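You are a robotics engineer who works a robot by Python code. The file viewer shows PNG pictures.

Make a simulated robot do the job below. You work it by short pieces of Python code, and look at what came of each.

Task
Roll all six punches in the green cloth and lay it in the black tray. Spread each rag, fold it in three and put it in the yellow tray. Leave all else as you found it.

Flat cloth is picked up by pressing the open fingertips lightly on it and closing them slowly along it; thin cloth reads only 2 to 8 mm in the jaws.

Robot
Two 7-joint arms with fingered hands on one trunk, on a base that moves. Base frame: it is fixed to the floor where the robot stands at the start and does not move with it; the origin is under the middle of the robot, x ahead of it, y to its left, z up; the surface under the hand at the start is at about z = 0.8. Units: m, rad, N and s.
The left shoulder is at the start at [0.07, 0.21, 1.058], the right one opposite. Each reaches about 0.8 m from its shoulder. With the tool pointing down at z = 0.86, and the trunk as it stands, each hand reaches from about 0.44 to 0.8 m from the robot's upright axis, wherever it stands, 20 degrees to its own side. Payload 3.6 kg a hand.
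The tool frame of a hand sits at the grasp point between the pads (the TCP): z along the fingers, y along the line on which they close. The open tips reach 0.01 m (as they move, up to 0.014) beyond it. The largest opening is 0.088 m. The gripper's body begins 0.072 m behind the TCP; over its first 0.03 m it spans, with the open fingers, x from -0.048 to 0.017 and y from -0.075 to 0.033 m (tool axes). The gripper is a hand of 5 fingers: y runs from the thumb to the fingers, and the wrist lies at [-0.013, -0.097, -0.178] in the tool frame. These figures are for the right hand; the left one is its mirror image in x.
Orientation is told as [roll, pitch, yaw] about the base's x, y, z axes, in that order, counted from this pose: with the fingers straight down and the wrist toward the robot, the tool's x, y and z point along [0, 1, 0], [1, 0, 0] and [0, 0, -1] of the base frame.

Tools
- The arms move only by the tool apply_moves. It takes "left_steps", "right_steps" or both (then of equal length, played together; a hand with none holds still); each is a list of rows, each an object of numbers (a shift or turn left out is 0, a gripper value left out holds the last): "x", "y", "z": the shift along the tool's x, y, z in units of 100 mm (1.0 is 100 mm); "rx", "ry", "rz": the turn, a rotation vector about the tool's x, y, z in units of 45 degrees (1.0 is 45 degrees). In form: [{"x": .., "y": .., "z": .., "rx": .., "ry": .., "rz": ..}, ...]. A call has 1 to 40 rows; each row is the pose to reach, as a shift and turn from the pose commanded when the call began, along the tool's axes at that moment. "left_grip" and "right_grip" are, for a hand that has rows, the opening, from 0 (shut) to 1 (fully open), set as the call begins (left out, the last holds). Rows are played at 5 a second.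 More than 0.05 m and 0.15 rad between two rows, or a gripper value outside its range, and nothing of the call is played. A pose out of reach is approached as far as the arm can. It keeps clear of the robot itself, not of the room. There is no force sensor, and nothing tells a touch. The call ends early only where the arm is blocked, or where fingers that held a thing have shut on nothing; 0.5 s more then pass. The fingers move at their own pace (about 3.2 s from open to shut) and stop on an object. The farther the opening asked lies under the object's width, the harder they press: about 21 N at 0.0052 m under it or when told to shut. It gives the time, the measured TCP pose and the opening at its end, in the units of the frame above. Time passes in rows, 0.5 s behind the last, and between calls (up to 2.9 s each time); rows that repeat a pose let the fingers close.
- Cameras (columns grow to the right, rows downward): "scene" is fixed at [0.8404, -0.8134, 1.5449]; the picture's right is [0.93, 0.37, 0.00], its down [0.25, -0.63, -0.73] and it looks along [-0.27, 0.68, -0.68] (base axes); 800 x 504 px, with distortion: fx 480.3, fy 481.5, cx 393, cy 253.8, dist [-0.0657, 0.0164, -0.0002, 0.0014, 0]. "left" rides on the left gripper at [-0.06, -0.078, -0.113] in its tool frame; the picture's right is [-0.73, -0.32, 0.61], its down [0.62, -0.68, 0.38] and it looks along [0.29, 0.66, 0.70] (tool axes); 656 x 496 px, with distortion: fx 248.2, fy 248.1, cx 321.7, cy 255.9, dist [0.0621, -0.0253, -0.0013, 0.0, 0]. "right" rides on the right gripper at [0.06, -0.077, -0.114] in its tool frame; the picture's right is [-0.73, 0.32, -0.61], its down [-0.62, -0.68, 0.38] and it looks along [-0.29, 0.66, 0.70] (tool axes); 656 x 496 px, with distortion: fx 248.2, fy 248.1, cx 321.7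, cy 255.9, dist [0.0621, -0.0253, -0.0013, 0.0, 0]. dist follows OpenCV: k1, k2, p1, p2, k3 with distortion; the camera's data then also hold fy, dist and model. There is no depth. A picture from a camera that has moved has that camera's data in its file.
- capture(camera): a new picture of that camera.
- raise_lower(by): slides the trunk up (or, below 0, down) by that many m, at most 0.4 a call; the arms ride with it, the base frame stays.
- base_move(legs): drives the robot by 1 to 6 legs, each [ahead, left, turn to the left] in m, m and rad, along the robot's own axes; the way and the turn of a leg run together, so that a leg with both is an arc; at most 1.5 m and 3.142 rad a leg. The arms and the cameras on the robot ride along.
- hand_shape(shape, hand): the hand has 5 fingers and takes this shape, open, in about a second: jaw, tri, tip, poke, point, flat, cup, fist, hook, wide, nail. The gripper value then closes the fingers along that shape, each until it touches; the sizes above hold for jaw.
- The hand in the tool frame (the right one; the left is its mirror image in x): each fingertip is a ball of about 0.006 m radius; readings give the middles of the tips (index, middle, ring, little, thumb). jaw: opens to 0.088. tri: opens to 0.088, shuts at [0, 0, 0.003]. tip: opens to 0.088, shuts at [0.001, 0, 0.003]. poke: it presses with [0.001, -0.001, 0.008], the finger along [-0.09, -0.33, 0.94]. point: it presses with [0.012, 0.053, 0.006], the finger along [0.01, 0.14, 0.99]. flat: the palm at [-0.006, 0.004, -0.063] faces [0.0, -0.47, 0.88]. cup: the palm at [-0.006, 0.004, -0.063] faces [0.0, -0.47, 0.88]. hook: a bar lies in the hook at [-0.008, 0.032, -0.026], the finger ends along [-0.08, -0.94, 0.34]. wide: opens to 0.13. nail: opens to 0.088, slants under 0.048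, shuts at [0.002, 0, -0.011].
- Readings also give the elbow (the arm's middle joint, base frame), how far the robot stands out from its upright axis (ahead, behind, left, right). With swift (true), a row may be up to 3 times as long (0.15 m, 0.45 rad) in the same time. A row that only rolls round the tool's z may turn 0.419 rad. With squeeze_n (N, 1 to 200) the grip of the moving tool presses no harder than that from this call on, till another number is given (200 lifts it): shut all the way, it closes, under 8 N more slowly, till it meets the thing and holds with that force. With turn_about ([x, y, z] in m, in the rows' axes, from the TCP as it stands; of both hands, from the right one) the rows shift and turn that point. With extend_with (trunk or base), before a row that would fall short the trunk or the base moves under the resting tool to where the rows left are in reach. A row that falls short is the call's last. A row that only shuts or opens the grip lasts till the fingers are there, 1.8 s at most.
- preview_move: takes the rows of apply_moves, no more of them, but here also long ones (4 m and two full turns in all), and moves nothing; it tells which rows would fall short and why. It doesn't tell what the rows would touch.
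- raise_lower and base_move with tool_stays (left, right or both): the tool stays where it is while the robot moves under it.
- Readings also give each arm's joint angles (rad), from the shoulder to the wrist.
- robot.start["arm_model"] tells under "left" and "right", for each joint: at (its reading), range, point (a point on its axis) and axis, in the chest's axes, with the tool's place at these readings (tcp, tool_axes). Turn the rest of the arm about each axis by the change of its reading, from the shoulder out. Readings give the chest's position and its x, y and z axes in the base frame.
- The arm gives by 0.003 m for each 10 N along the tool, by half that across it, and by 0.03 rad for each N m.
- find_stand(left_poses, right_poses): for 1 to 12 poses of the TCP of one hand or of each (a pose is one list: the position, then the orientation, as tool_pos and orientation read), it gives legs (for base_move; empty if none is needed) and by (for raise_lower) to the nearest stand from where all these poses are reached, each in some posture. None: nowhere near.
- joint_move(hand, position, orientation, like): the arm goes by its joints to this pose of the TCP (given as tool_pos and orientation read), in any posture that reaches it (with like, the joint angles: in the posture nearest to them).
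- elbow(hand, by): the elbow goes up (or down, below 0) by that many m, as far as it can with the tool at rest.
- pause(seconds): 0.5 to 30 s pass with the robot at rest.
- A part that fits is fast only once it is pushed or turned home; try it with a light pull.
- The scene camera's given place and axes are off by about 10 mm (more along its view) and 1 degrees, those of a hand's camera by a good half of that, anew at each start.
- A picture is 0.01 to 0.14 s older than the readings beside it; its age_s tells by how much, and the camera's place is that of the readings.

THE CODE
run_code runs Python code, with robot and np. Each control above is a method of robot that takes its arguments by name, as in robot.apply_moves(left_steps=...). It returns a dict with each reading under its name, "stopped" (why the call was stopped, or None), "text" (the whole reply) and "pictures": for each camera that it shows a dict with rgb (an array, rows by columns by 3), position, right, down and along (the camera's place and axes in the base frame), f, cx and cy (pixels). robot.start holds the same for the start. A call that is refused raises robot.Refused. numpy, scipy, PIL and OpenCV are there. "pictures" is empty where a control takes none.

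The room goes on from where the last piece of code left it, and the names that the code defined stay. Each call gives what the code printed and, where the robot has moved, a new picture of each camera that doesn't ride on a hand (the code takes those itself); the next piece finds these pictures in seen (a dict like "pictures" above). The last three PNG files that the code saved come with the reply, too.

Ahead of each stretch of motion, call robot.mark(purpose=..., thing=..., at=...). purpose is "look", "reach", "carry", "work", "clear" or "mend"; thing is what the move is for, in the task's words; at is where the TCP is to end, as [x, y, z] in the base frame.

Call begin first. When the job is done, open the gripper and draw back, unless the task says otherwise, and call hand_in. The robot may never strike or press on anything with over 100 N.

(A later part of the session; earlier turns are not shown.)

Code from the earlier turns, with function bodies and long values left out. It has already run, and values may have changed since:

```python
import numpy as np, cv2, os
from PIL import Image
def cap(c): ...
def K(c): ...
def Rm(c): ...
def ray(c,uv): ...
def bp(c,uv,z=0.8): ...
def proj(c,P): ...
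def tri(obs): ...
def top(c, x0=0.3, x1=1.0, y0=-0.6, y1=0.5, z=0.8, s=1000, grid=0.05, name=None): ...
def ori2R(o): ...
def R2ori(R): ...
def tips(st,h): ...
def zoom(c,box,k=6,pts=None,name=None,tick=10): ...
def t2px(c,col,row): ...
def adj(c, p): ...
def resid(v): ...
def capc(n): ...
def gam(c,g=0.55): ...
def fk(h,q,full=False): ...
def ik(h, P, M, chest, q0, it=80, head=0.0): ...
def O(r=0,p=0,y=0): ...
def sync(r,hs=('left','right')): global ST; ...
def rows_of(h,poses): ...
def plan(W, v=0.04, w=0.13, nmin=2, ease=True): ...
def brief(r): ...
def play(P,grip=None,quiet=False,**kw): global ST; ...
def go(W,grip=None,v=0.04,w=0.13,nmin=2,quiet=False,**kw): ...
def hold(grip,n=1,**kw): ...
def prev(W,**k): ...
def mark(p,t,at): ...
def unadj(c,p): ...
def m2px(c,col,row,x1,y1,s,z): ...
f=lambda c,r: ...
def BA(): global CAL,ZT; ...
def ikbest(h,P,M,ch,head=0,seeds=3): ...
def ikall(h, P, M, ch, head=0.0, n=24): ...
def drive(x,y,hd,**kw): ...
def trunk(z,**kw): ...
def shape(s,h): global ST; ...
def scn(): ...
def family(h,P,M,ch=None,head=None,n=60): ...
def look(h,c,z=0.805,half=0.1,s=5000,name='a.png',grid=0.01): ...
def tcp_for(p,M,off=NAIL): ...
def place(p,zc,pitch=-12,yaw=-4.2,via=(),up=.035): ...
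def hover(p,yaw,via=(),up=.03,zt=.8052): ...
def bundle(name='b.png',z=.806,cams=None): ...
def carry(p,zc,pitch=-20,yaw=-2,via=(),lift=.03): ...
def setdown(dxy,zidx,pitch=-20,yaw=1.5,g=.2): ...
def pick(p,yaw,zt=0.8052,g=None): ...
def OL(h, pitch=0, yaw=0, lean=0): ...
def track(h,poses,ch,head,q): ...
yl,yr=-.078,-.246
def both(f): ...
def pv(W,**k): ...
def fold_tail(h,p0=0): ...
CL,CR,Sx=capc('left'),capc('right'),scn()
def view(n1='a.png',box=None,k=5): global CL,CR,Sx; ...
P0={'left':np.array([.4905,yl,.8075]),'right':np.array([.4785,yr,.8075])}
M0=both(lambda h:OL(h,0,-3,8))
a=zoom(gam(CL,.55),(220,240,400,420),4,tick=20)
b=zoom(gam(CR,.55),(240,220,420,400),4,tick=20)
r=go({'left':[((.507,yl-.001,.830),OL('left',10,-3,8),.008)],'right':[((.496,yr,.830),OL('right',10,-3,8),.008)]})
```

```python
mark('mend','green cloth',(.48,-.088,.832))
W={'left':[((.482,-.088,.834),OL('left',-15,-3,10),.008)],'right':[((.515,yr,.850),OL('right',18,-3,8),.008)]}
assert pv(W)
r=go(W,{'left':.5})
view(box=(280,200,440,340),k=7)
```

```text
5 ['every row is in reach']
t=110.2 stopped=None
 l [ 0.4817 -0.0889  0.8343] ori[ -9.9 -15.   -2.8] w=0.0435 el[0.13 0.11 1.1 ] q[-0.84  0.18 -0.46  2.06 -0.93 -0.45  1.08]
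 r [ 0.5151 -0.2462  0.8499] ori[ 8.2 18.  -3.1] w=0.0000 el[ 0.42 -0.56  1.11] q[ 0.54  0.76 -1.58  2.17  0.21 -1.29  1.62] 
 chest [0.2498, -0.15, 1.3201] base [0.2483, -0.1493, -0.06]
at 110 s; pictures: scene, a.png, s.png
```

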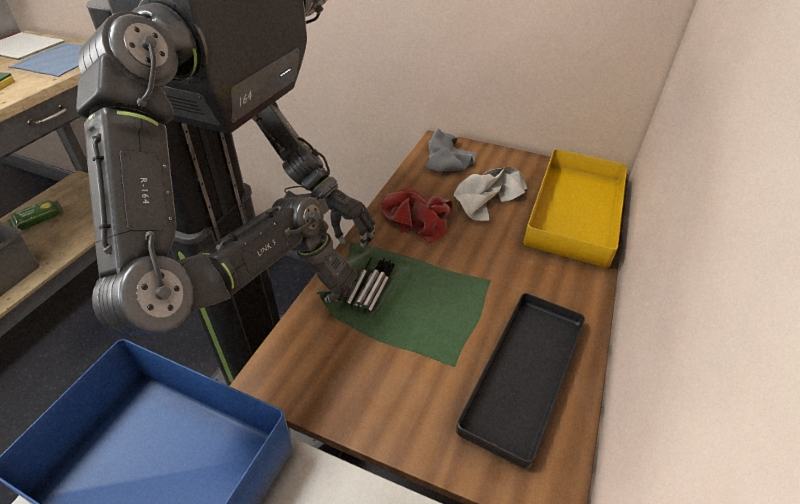

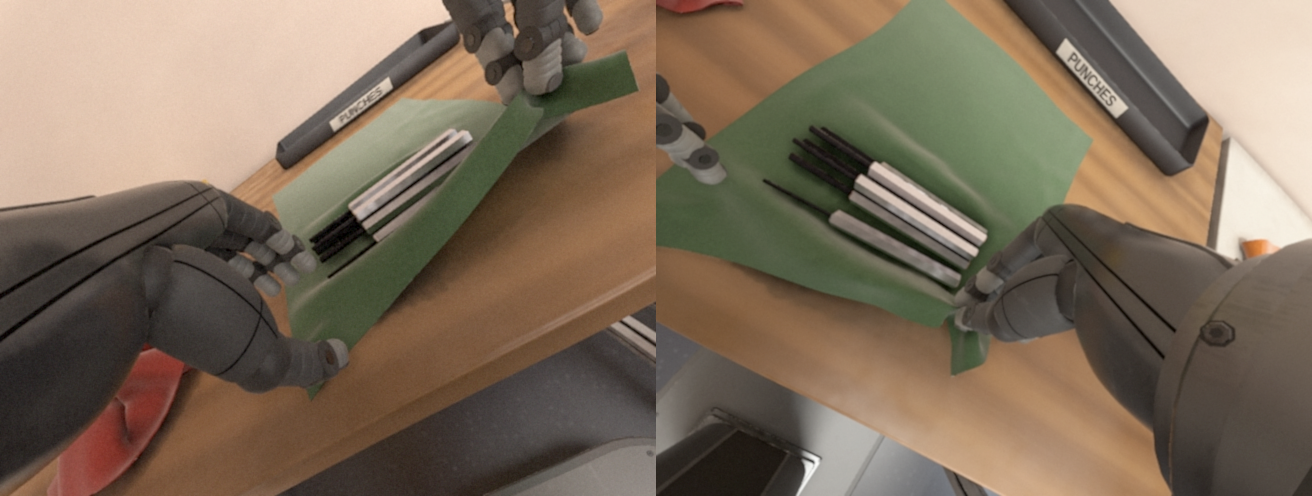

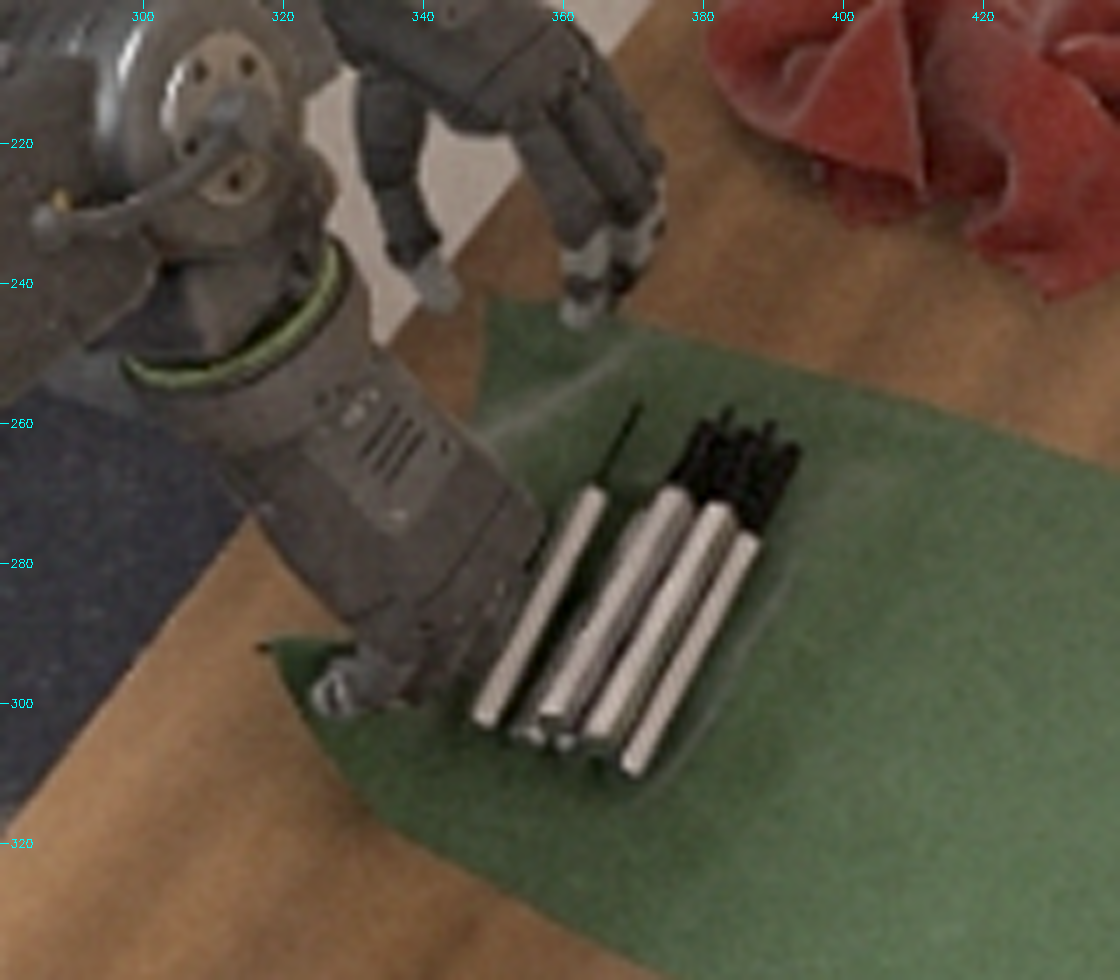

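```python
def curve3d(ca,pa,cb,pb,zr=(.795,.87)):
    # points pa in camera a matched to the polyline pb in camera b
    pb=np.array(pb,float);dens=np.concatenate([np.linspace(a,b,40) for a,b in zip(pb,pb[1:])]);out=[]
    for uv in pa:
        zs=np.linspace(*zr,300);P=np.array([bp(ca,uv,z) for z in zs]);q=proj(cb,P)
        d=np.linalg.norm(q[:,None]-dens[None],axis=2).min(1);i=d.argmin();out.append(np.r_[P[i],d[i]])
    return np.array(out)
a=zoom(gam(CL,.6),(270,90,560,410),3,tick=20);b=zoom(gam(CR,.6),(0,90,330,410),3,tick=20);Image.fromarray(np.hstack([a,b])).save('a.png')
print(curve3d(CR,[(0,247),(40,252),(79,262),(134,278),(189,300),(244,316)],CL,[(313,400),(345,355),(400,292),(460,222),(520,150),(540,112)]))
print(bp(Sx,[(349,242),(348.5,252),(347.5,260)],.801),bp(CL,[(313,400),(360,338)],.801),bp(CR,[(0,247),(40,252),(79,262)],.801))
print(curve3d(Sx,[(368,250),(360,255),(350,261)],CR,[(70,180),(110,205),(150,232),(200,262),(280,300)]))
```

```text
[[ 0.4665 -0.0821  0.802   0.0364]
 [ 0.4733 -0.0968  0.7998  0.2258]
 [ 0.4779 -0.1159  0.8015  0.7149]
 [ 0.4836 -0.1464  0.808   0.1755]
 [ 0.4862 -0.1813  0.8206  0.2064]
 [ 0.4921 -0.214   0.8284  0.2814]]
[[ 0.4601 -0.0622  0.801 ]
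 [ 0.4732 -0.0942  0.801 ]
 [ 0.4821 -0.1193  0.801 ]] [[ 0.4567 -0.0592  0.801 ]
 [ 0.4722 -0.0964  0.801 ]] [[ 0.4664 -0.0815  0.801 ]
 [ 0.4734 -0.0974  0.801 ]
 [ 0.4779 -0.1156  0.801 ]]
[[ 0.5182 -0.0844  0.8136  6.591 ]
 [ 0.5124 -0.1158  0.8236  0.2417]
 [ 0.5069 -0.1558  0.8391  0.2668]]
at 110 s; pictures: a.png
```

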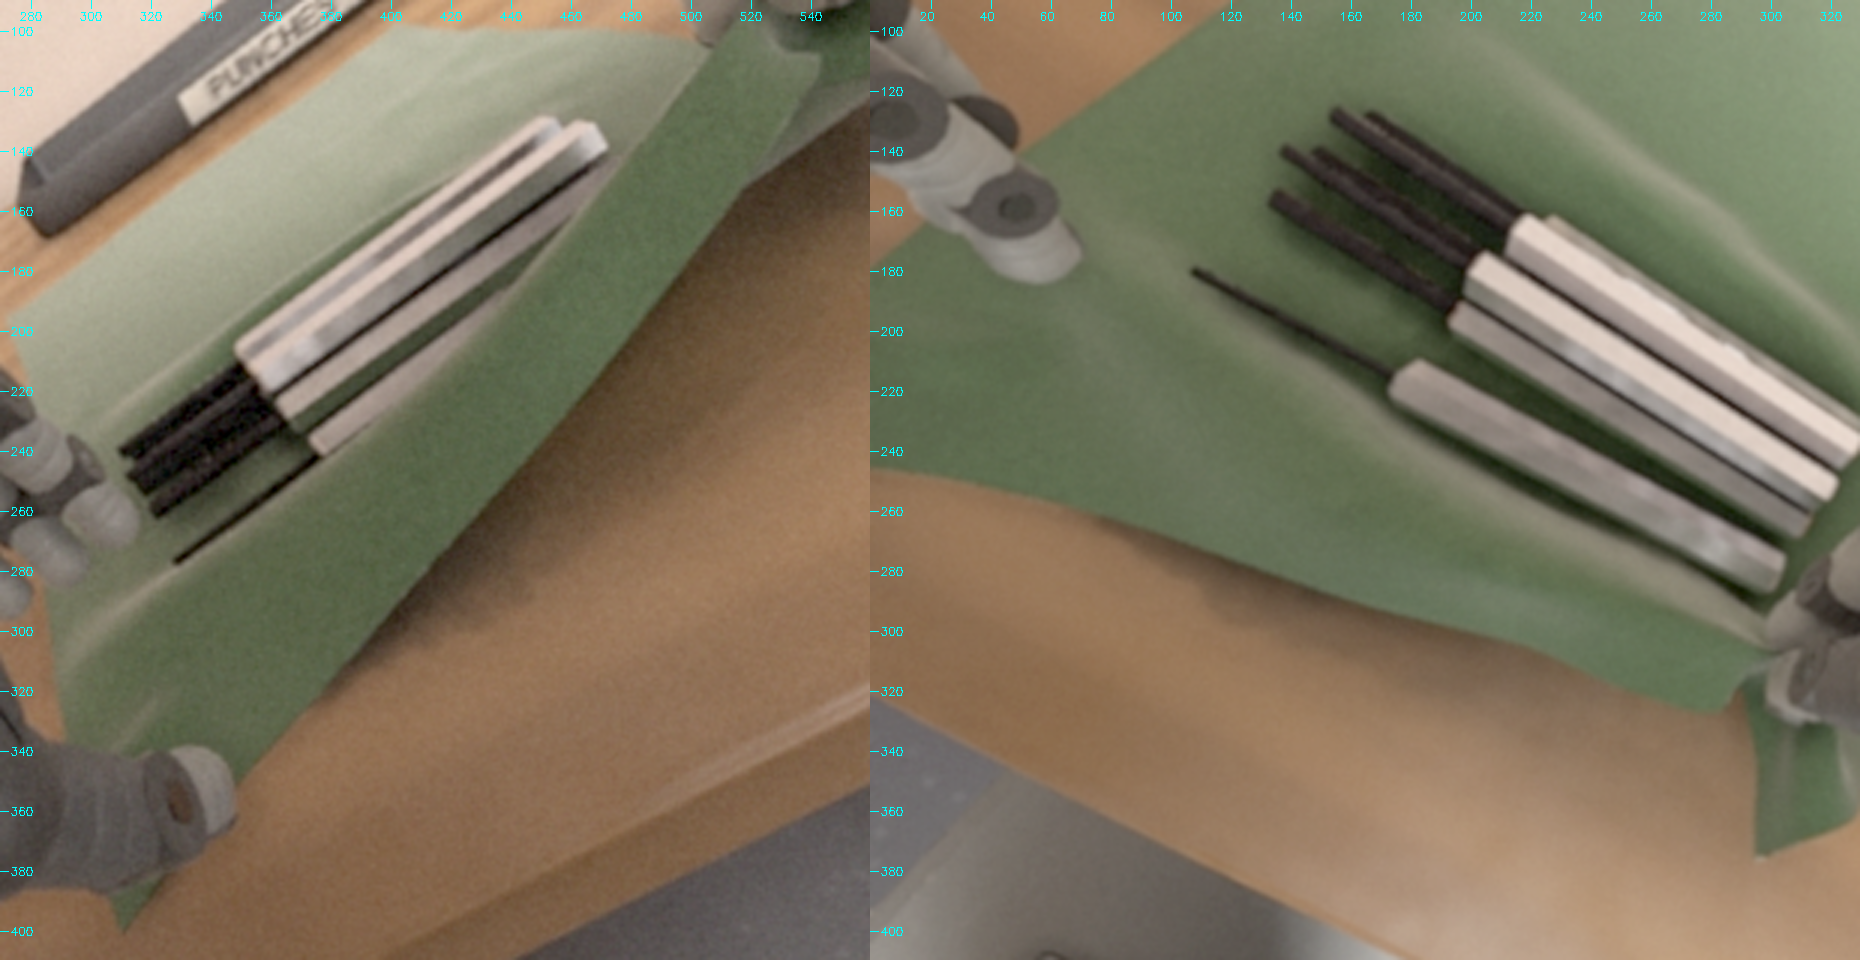

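```python
def by_thumb(p,M,g): return np.array(p,float)-M@np.array([0,-(.006+.044*g),.0025])
def by_fingers(p,M,g): return np.array(p,float)-M@np.array([0,(.006+.044*g),.003])
Ml=OL('left',-40,-3,8);g=.65
W={'left':[(by_thumb((.452,-.13,.820),OL('left',-32,-3,8),g),OL('left',-32,-3,8),.02),(by_thumb((.466,-.168,.8095),Ml,g),Ml,.015),(by_thumb((.497,-.160,.8095),Ml,g),Ml,.012),(by_thumb((.492,-.100,.8125),Ml,g),Ml,.014)]}
assert pv(W)
r=go(W,{'left':g});print(tips(r,'left'))
view(box=(280,200,440,340),k=7)
```

```text
13 ['every row is in reach']
t=116.5 stopped=None
 l [ 0.5172 -0.1021  0.8373] ori[ -8.3 -40.   -2.8] w=0.0560 el[0.17 0.13 1.07] q[-0.65  0.28 -0.65  1.76 -2.04 -0.68  2.18]
 r [ 0.5151 -0.2461  0.8498] ori[ 8.2 18.  -3.1] w=0.0000 el[ 0.42 -0.56  1.11] q[ 0.54  0.76 -1.58  2.17  0.2  -1.29  1.63] 
 chest [0.2498, -0.1497, 1.3207] base [0.2482, -0.1493, -0.06]
[[ 0.5456 -0.109   0.8577]
 [ 0.5466 -0.0942  0.8548]
 [ 0.5471 -0.0806  0.8574]
 [ 0.5434 -0.066   0.8635]
 [ 0.4918 -0.1014  0.8132]]
at 117 s; pictures: scene, a.png, s.png
```

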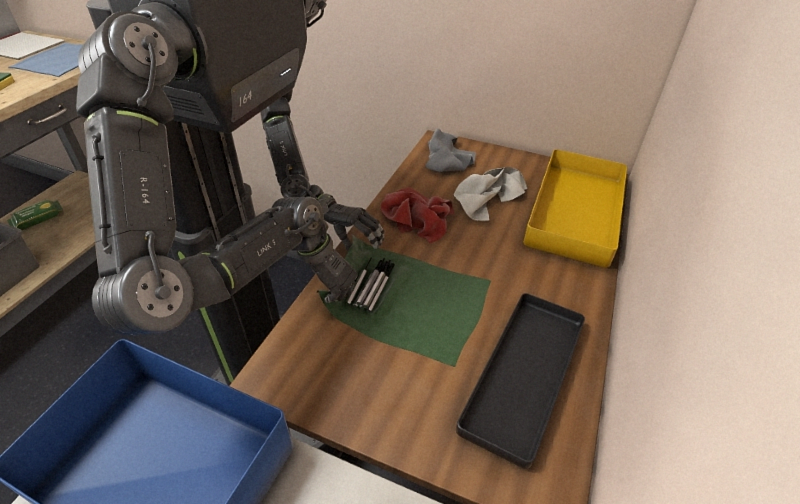

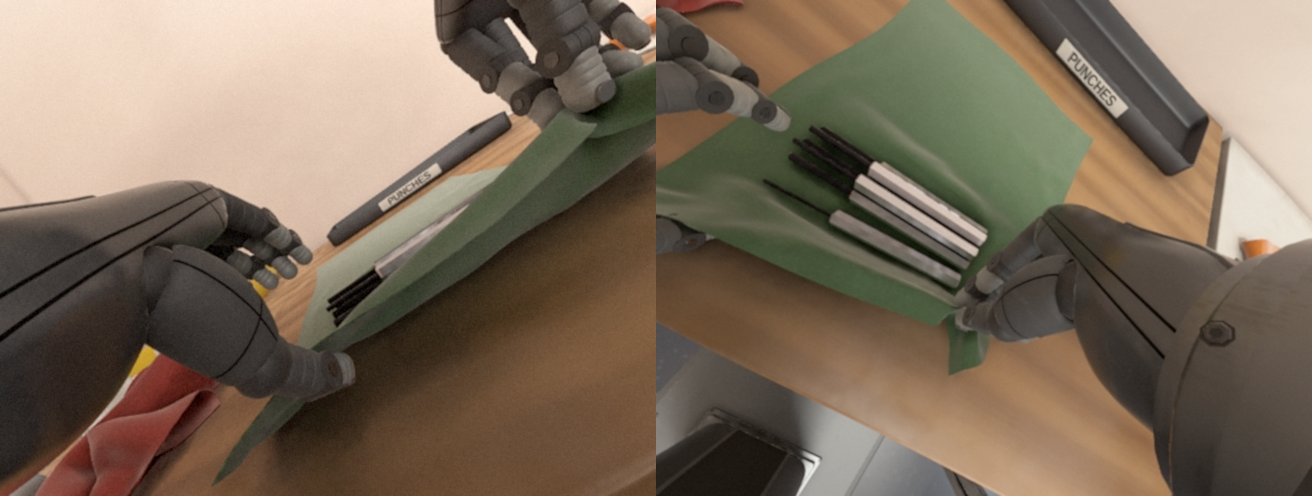

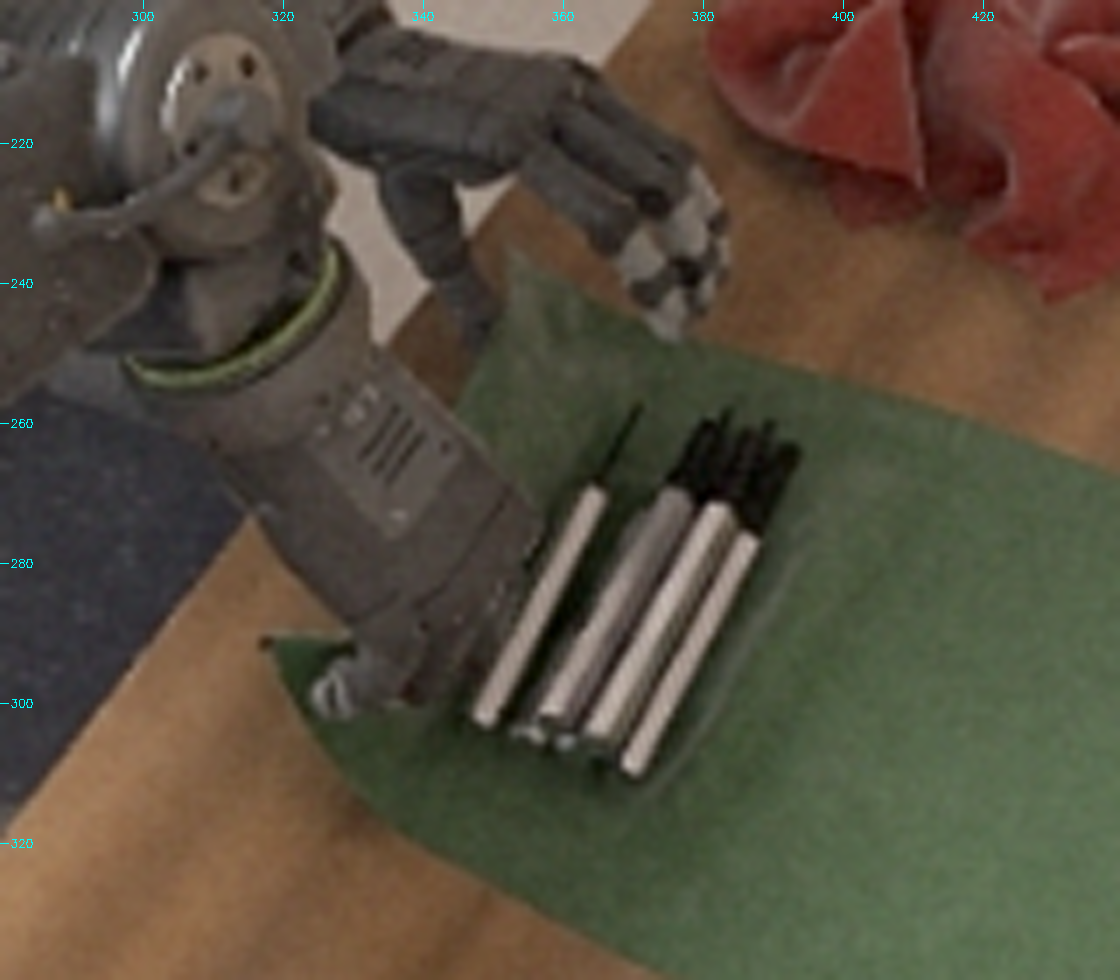

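```python
N=11;P=[]
for i in range(1,N+1):
    s=i/N;gi=max(0,.65-.0625*i);M=OL('left',-40+15*s,-3,8)
    th=np.array([.492,-.100,.8125])*(1-s)+np.array([.509,-.086,.832])*s
    P.append((by_thumb(th,M,gi),M))
r=play({'left':P},{'left':0},squeeze_n=15);print(r['left_fingertips'])
view(box=(280,200,440,340),k=7)
```

```text
t=122.4 stopped=None
 l [ 0.5132 -0.0871  0.8373] ori[ -8.3 -25.2  -2.9] w=0.0000 el[0.15 0.12 1.08] q[-0.75  0.23 -0.51  1.96 -1.41 -0.44  1.56]
 r [ 0.5151 -0.2461  0.8498] ori[ 8.2 18.  -3.1] w=0.0000 el[ 0.42 -0.56  1.11] q[ 0.54  0.76 -1.58  2.16  0.2  -1.29  1.63] 
 chest [0.2498, -0.1499, 1.3211] base [0.2482, -0.1493, -0.06]
[[-0.0046, 0.0036, 0.004], [0.0102, 0.0009, 0.0031], [0.0229, -0.0011, 0.0009], [0.0352, 0.035, -0.0106], [0.0001, -0.0065, 0.0036]]
at 123 s; pictures: scene, a.png, s.png
```

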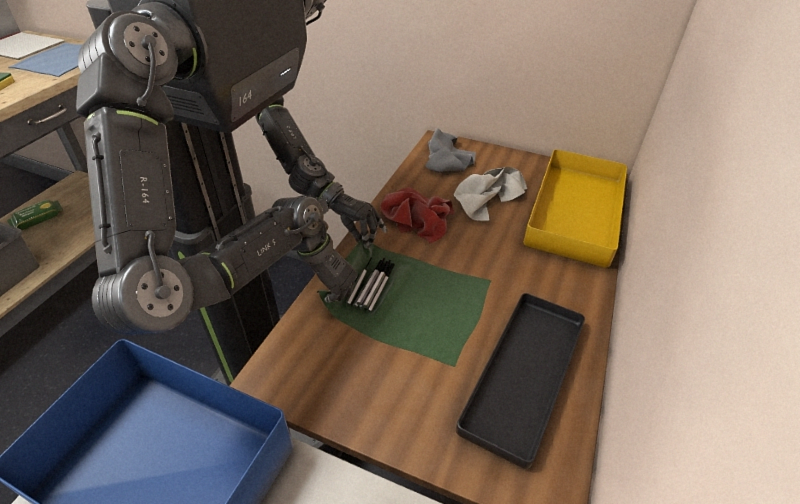

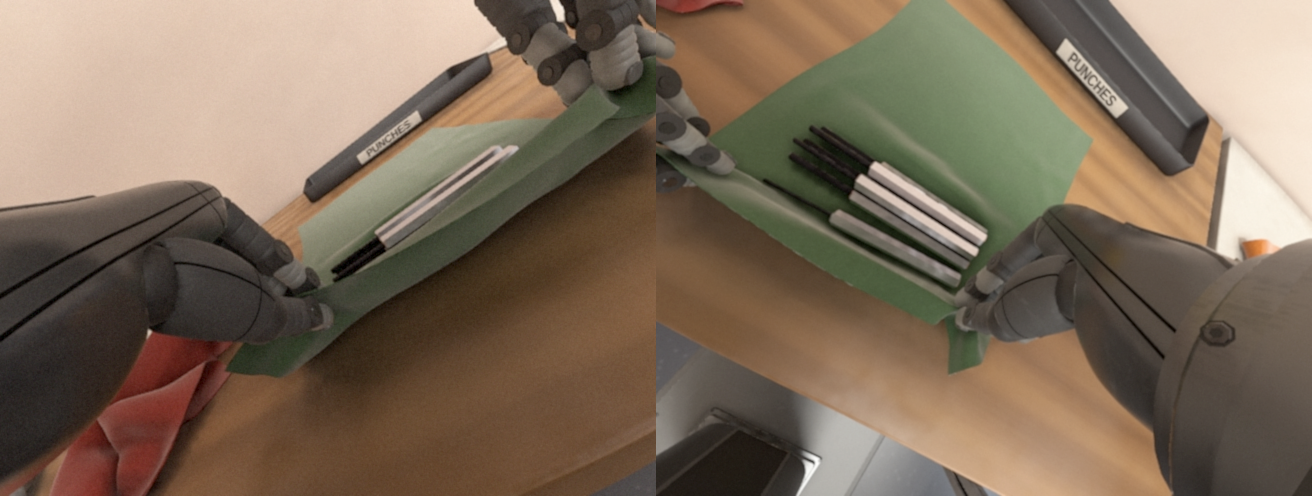

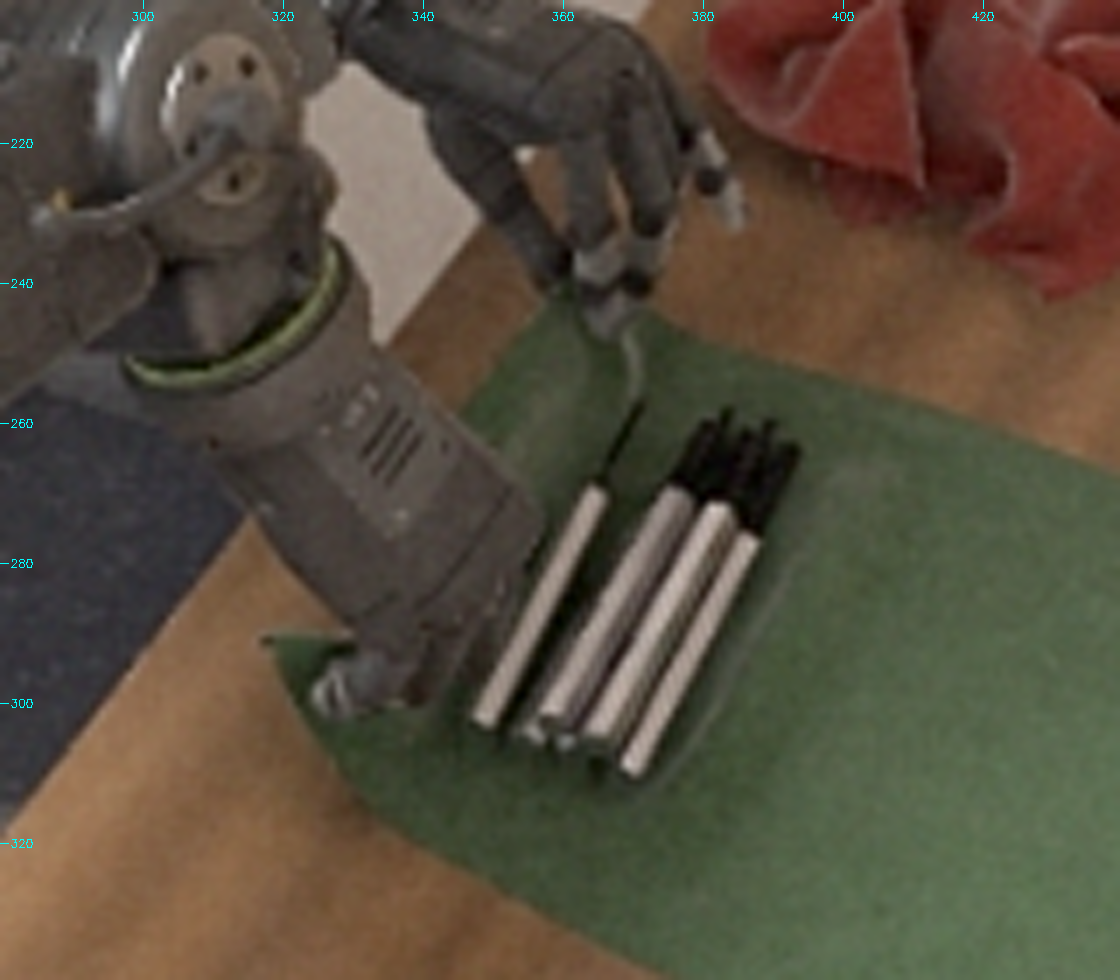

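```python
mark('work','green cloth',(.585,yr,.836))
W={'left':[((.530,-.086,.856),OL('left',5,-3,8),.008),((.562,-.087,.853),OL('left',30,-3,8),.008),((.590,-.088,.838),OL('left',45,-3,8),.008)],
   'right':[((.532,yr,.860),OL('right',27,-3,8),.008),((.560,yr-.001,.854),OL('right',37,-3,8),.008),((.585,yr-.002,.838),OL('right',45,-3,8),.008)]}
assert pv(W)
r=go(W);print(r['left_fingertips'])
view(box=(280,200,440,340),k=7)
```

```text
14 ['every row is in reach']
t=126.6 stopped=None
 l [ 0.5899 -0.0895  0.838 ] ori[-8.1 45.1 -3.2] w=0.0000 el[0.5  0.19 1.1 ] q[ 0.62  0.58 -1.28  1.69  0.94 -1.36  1.13]
 r [ 0.5861 -0.248   0.8372] ori[ 8.3 44.8 -2.9] w=0.0000 el[ 0.5  -0.52  1.14] q[ 0.82  0.6  -1.54  1.67  1.06 -1.22  1.2 ] 
 chest [0.2524, -0.1496, 1.3198] base [0.2483, -0.1493, -0.06]
[[-0.0044, 0.0041, 0.0043], [0.0111, -0.001, 0.0038], [0.0225, -0.002, 0.0012], [0.0356, 0.0351, -0.0093], [0.001, -0.0033, 0.0032]]
at 127 s; pictures: scene, a.png, s.png
```

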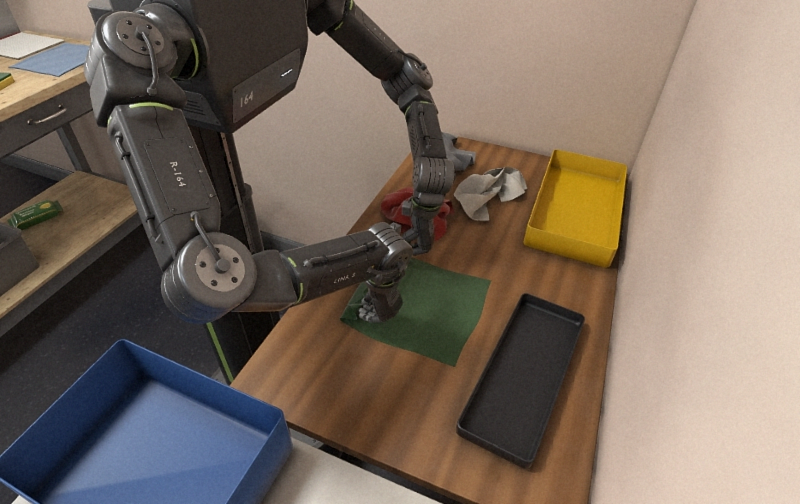

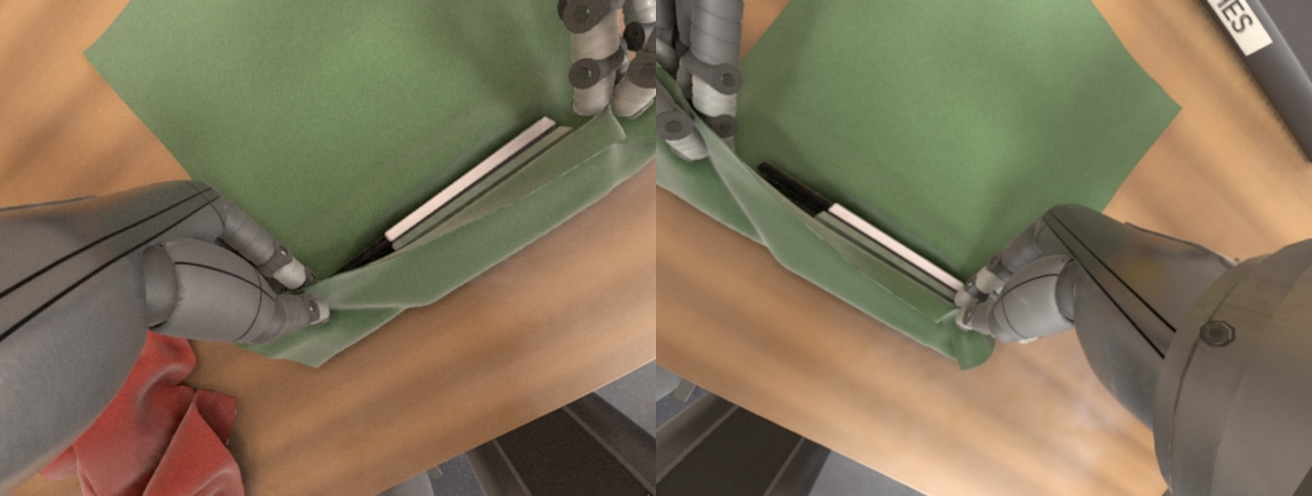

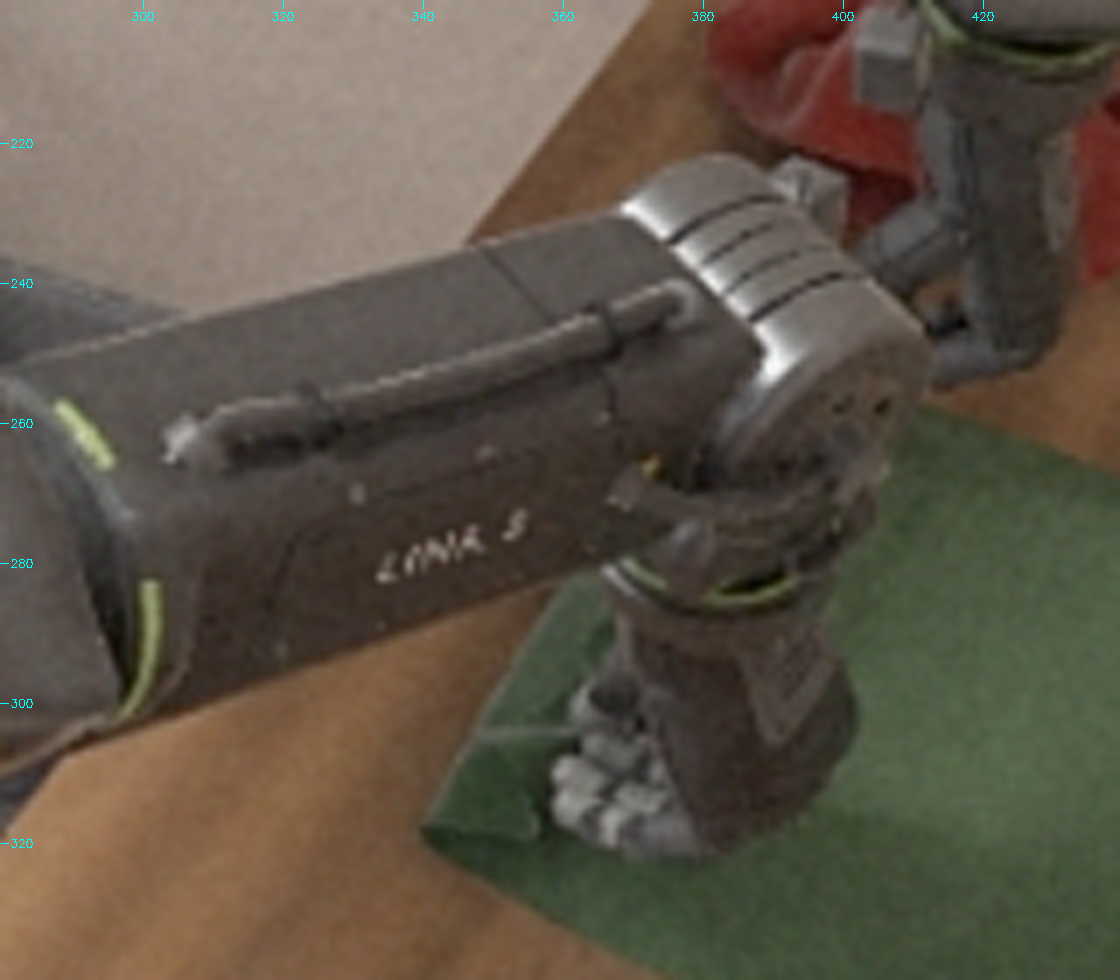

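```python
def maps(x0,x1,z,y0=-.32,y1=-.02,s=2300,name='b.png',cams=None):
    Image.fromarray(np.hstack([top(gam(c,.8),x0,x1,y0,y1,z=z,s=s,grid=.02) for c in(cams or (CL,CR))])).save(name)
maps(.50,.66,.825)
a=zoom(gam(CL,.7),(240,80,656,390),2,tick=20);b=zoom(gam(CR,.7),(0,80,380,390),2,tick=20);Image.fromarray(np.hstack([a,b])).save('a.png')
print(tri([(CL,(549,120)),(CR,(312,285))]),tri([(CL,(388,236)),(CR,(176,207))]))
```

```text
(array([ 0.587 , -0.2477,  0.7982]), [array([-1.7, -1.7]), array([-0.8,  1.4])]) (array([ 0.589 , -0.1431,  0.807 ]), [array([1.1, 1.2]), array([ 0.8, -1.4])])
at 127 s; pictures: b.png, a.png
```

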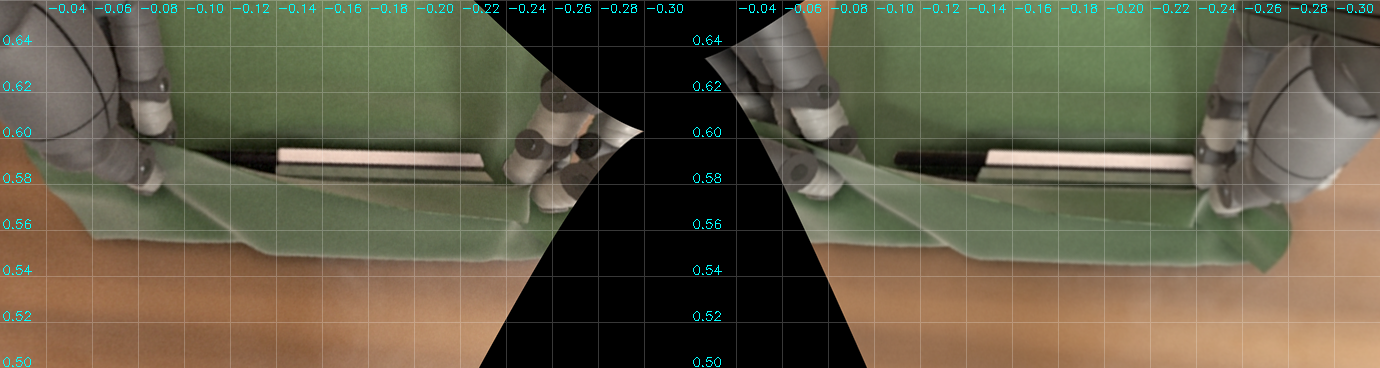

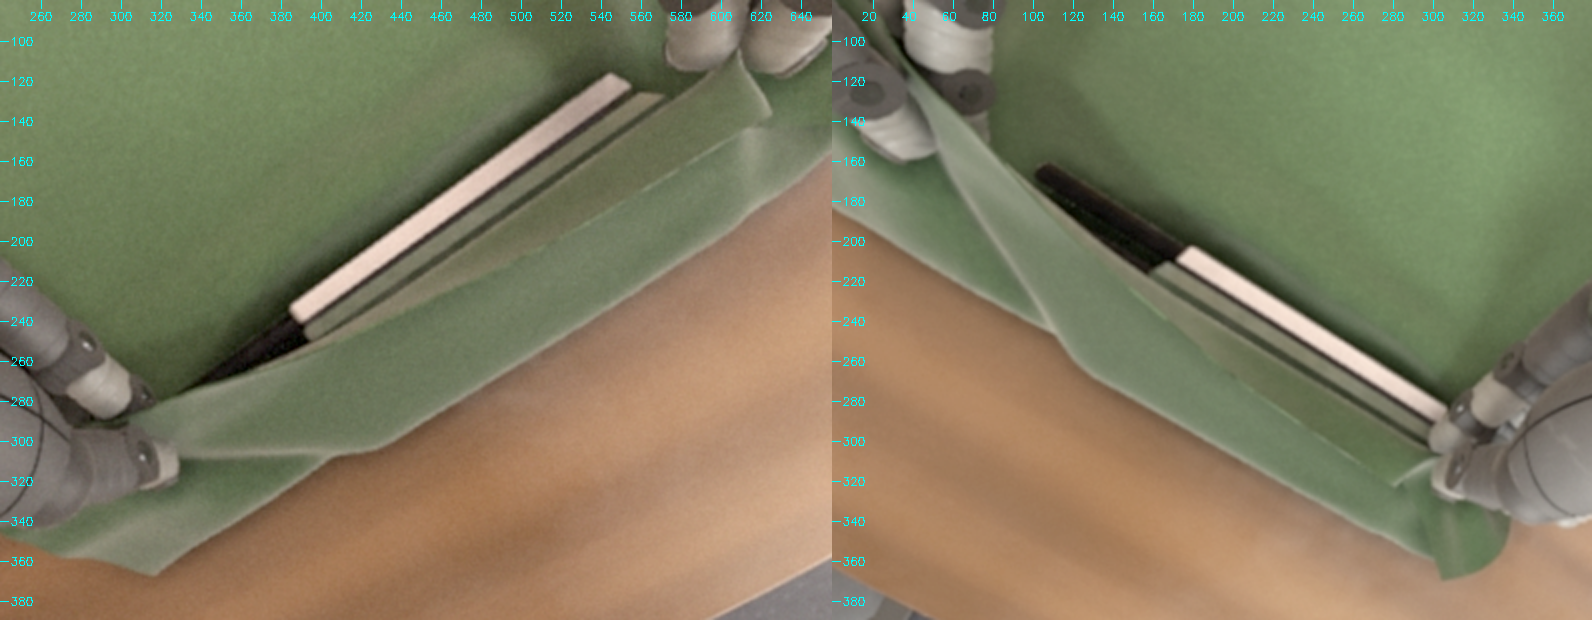

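```python
W={'left':[((.612,-.089,.827),OL('left',32,-3,8),.005)],'right':[((.607,yr-.003,.826),OL('right',48,-3,8),.005)]}
assert pv(W)
r=go(W);view(box=(280,200,440,340),k=7);maps(.52,.68,.82)
```

```text
7 ['every row is in reach']
t=128.4 stopped=None
 l [ 0.6119 -0.0897  0.8266] ori[-8.1 32.2 -3.2] w=0.0000 el[0.51 0.2  1.12] q[ 0.68  0.62 -1.43  1.75  0.74 -1.19  1.27]
 r [ 0.6076 -0.249   0.8254] ori[ 8.4 47.8 -2.7] w=0.0000 el[ 0.5  -0.5   1.13] q[ 0.82  0.53 -1.52  1.5   1.16 -1.21  1.08] 
 chest [0.2524, -0.1495, 1.3207] base [0.2482, -0.1493, -0.06]
at 129 s; pictures: scene, a.png, s.png, b.png
```

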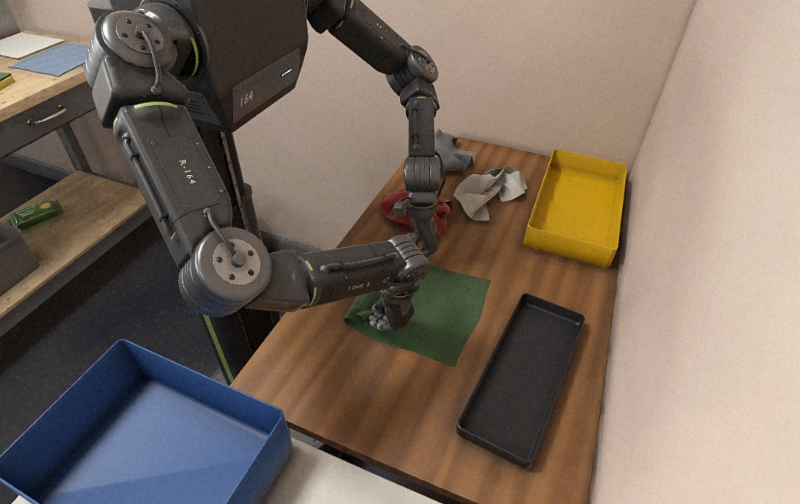

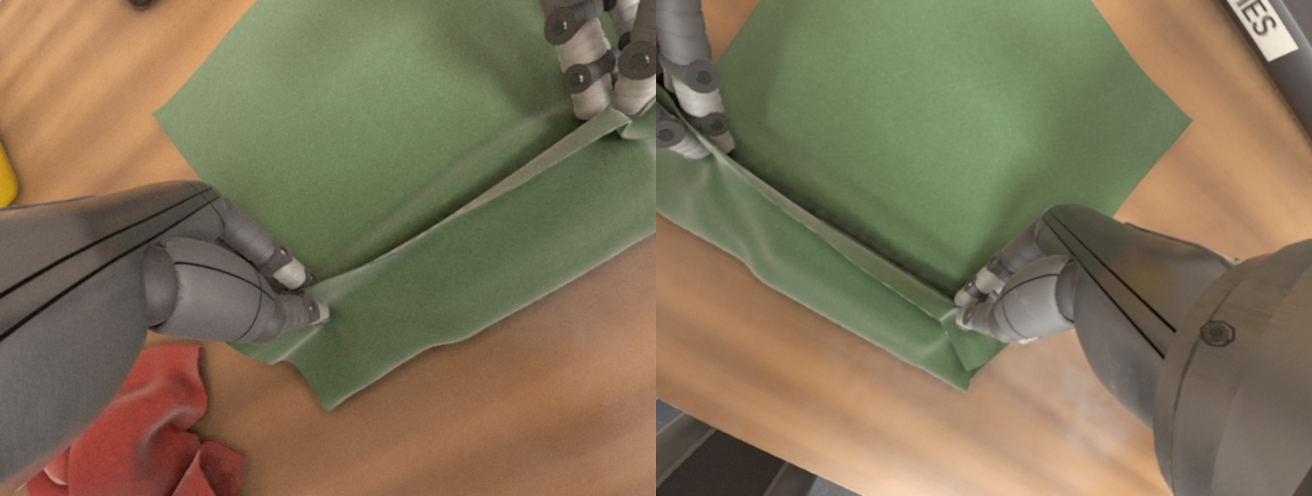

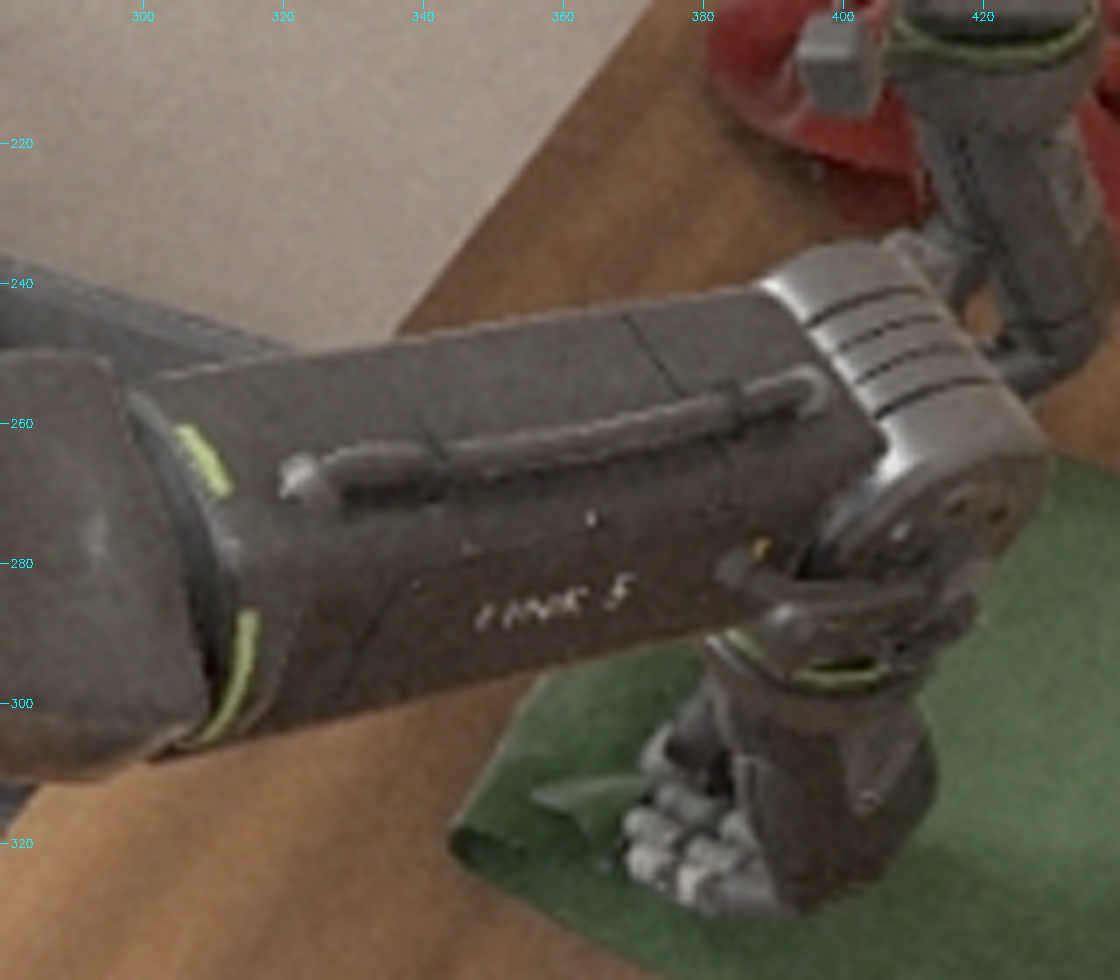

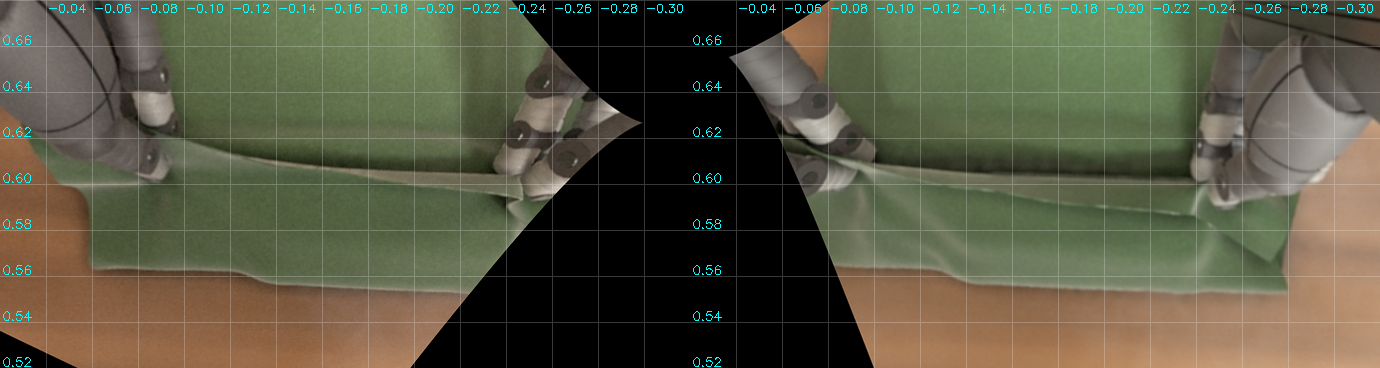

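```python
mark('clear','green cloth',(.66,-.24,.87))
r=hold({'left':.14,'right':.14},1,quiet=True)
W={'left':[((.640,-.089,.830),OL('left',28,-3,8),.008),((.665,-.06,.86),OL('left',15,-3,8),.02),((.66,.0,.90),OL('left',0,-3,8))],
   'right':[((.640,yr-.004,.826),OL('right',40,-3,8),.008),((.655,-.245,.86),OL('right',15,-3,6),.02),((.59,-.20,.875),OL('right',-15,-3,4))]}
assert pv(W)
r=go(W);view(box=(300,220,460,360),k=7);maps(.52,.68,.815,cams=(CR,Sx))
```

```text
13 ['every row is in reach']
t=133.9 stopped=None
 l [ 0.6588 -0.0002  0.8999] ori[-8.   0.  -3.2] w=0.0142 el[0.45 0.3  1.17] q[ 0.59  1.02 -1.38  2.14  0.13 -1.02  1.5 ]
 r [ 0.5896 -0.1999  0.8749] ori[  3.7 -14.8  -3. ] w=0.0128 el[ 0.39 -0.5   1.06] q[ 0.34  0.54 -1.48  2.05 -0.52 -1.42  1.58] 
 chest [0.2512, -0.1486, 1.3202] base [0.2482, -0.1493, -0.06]
at 134 s; pictures: scene, a.png, s.png, b.png
```

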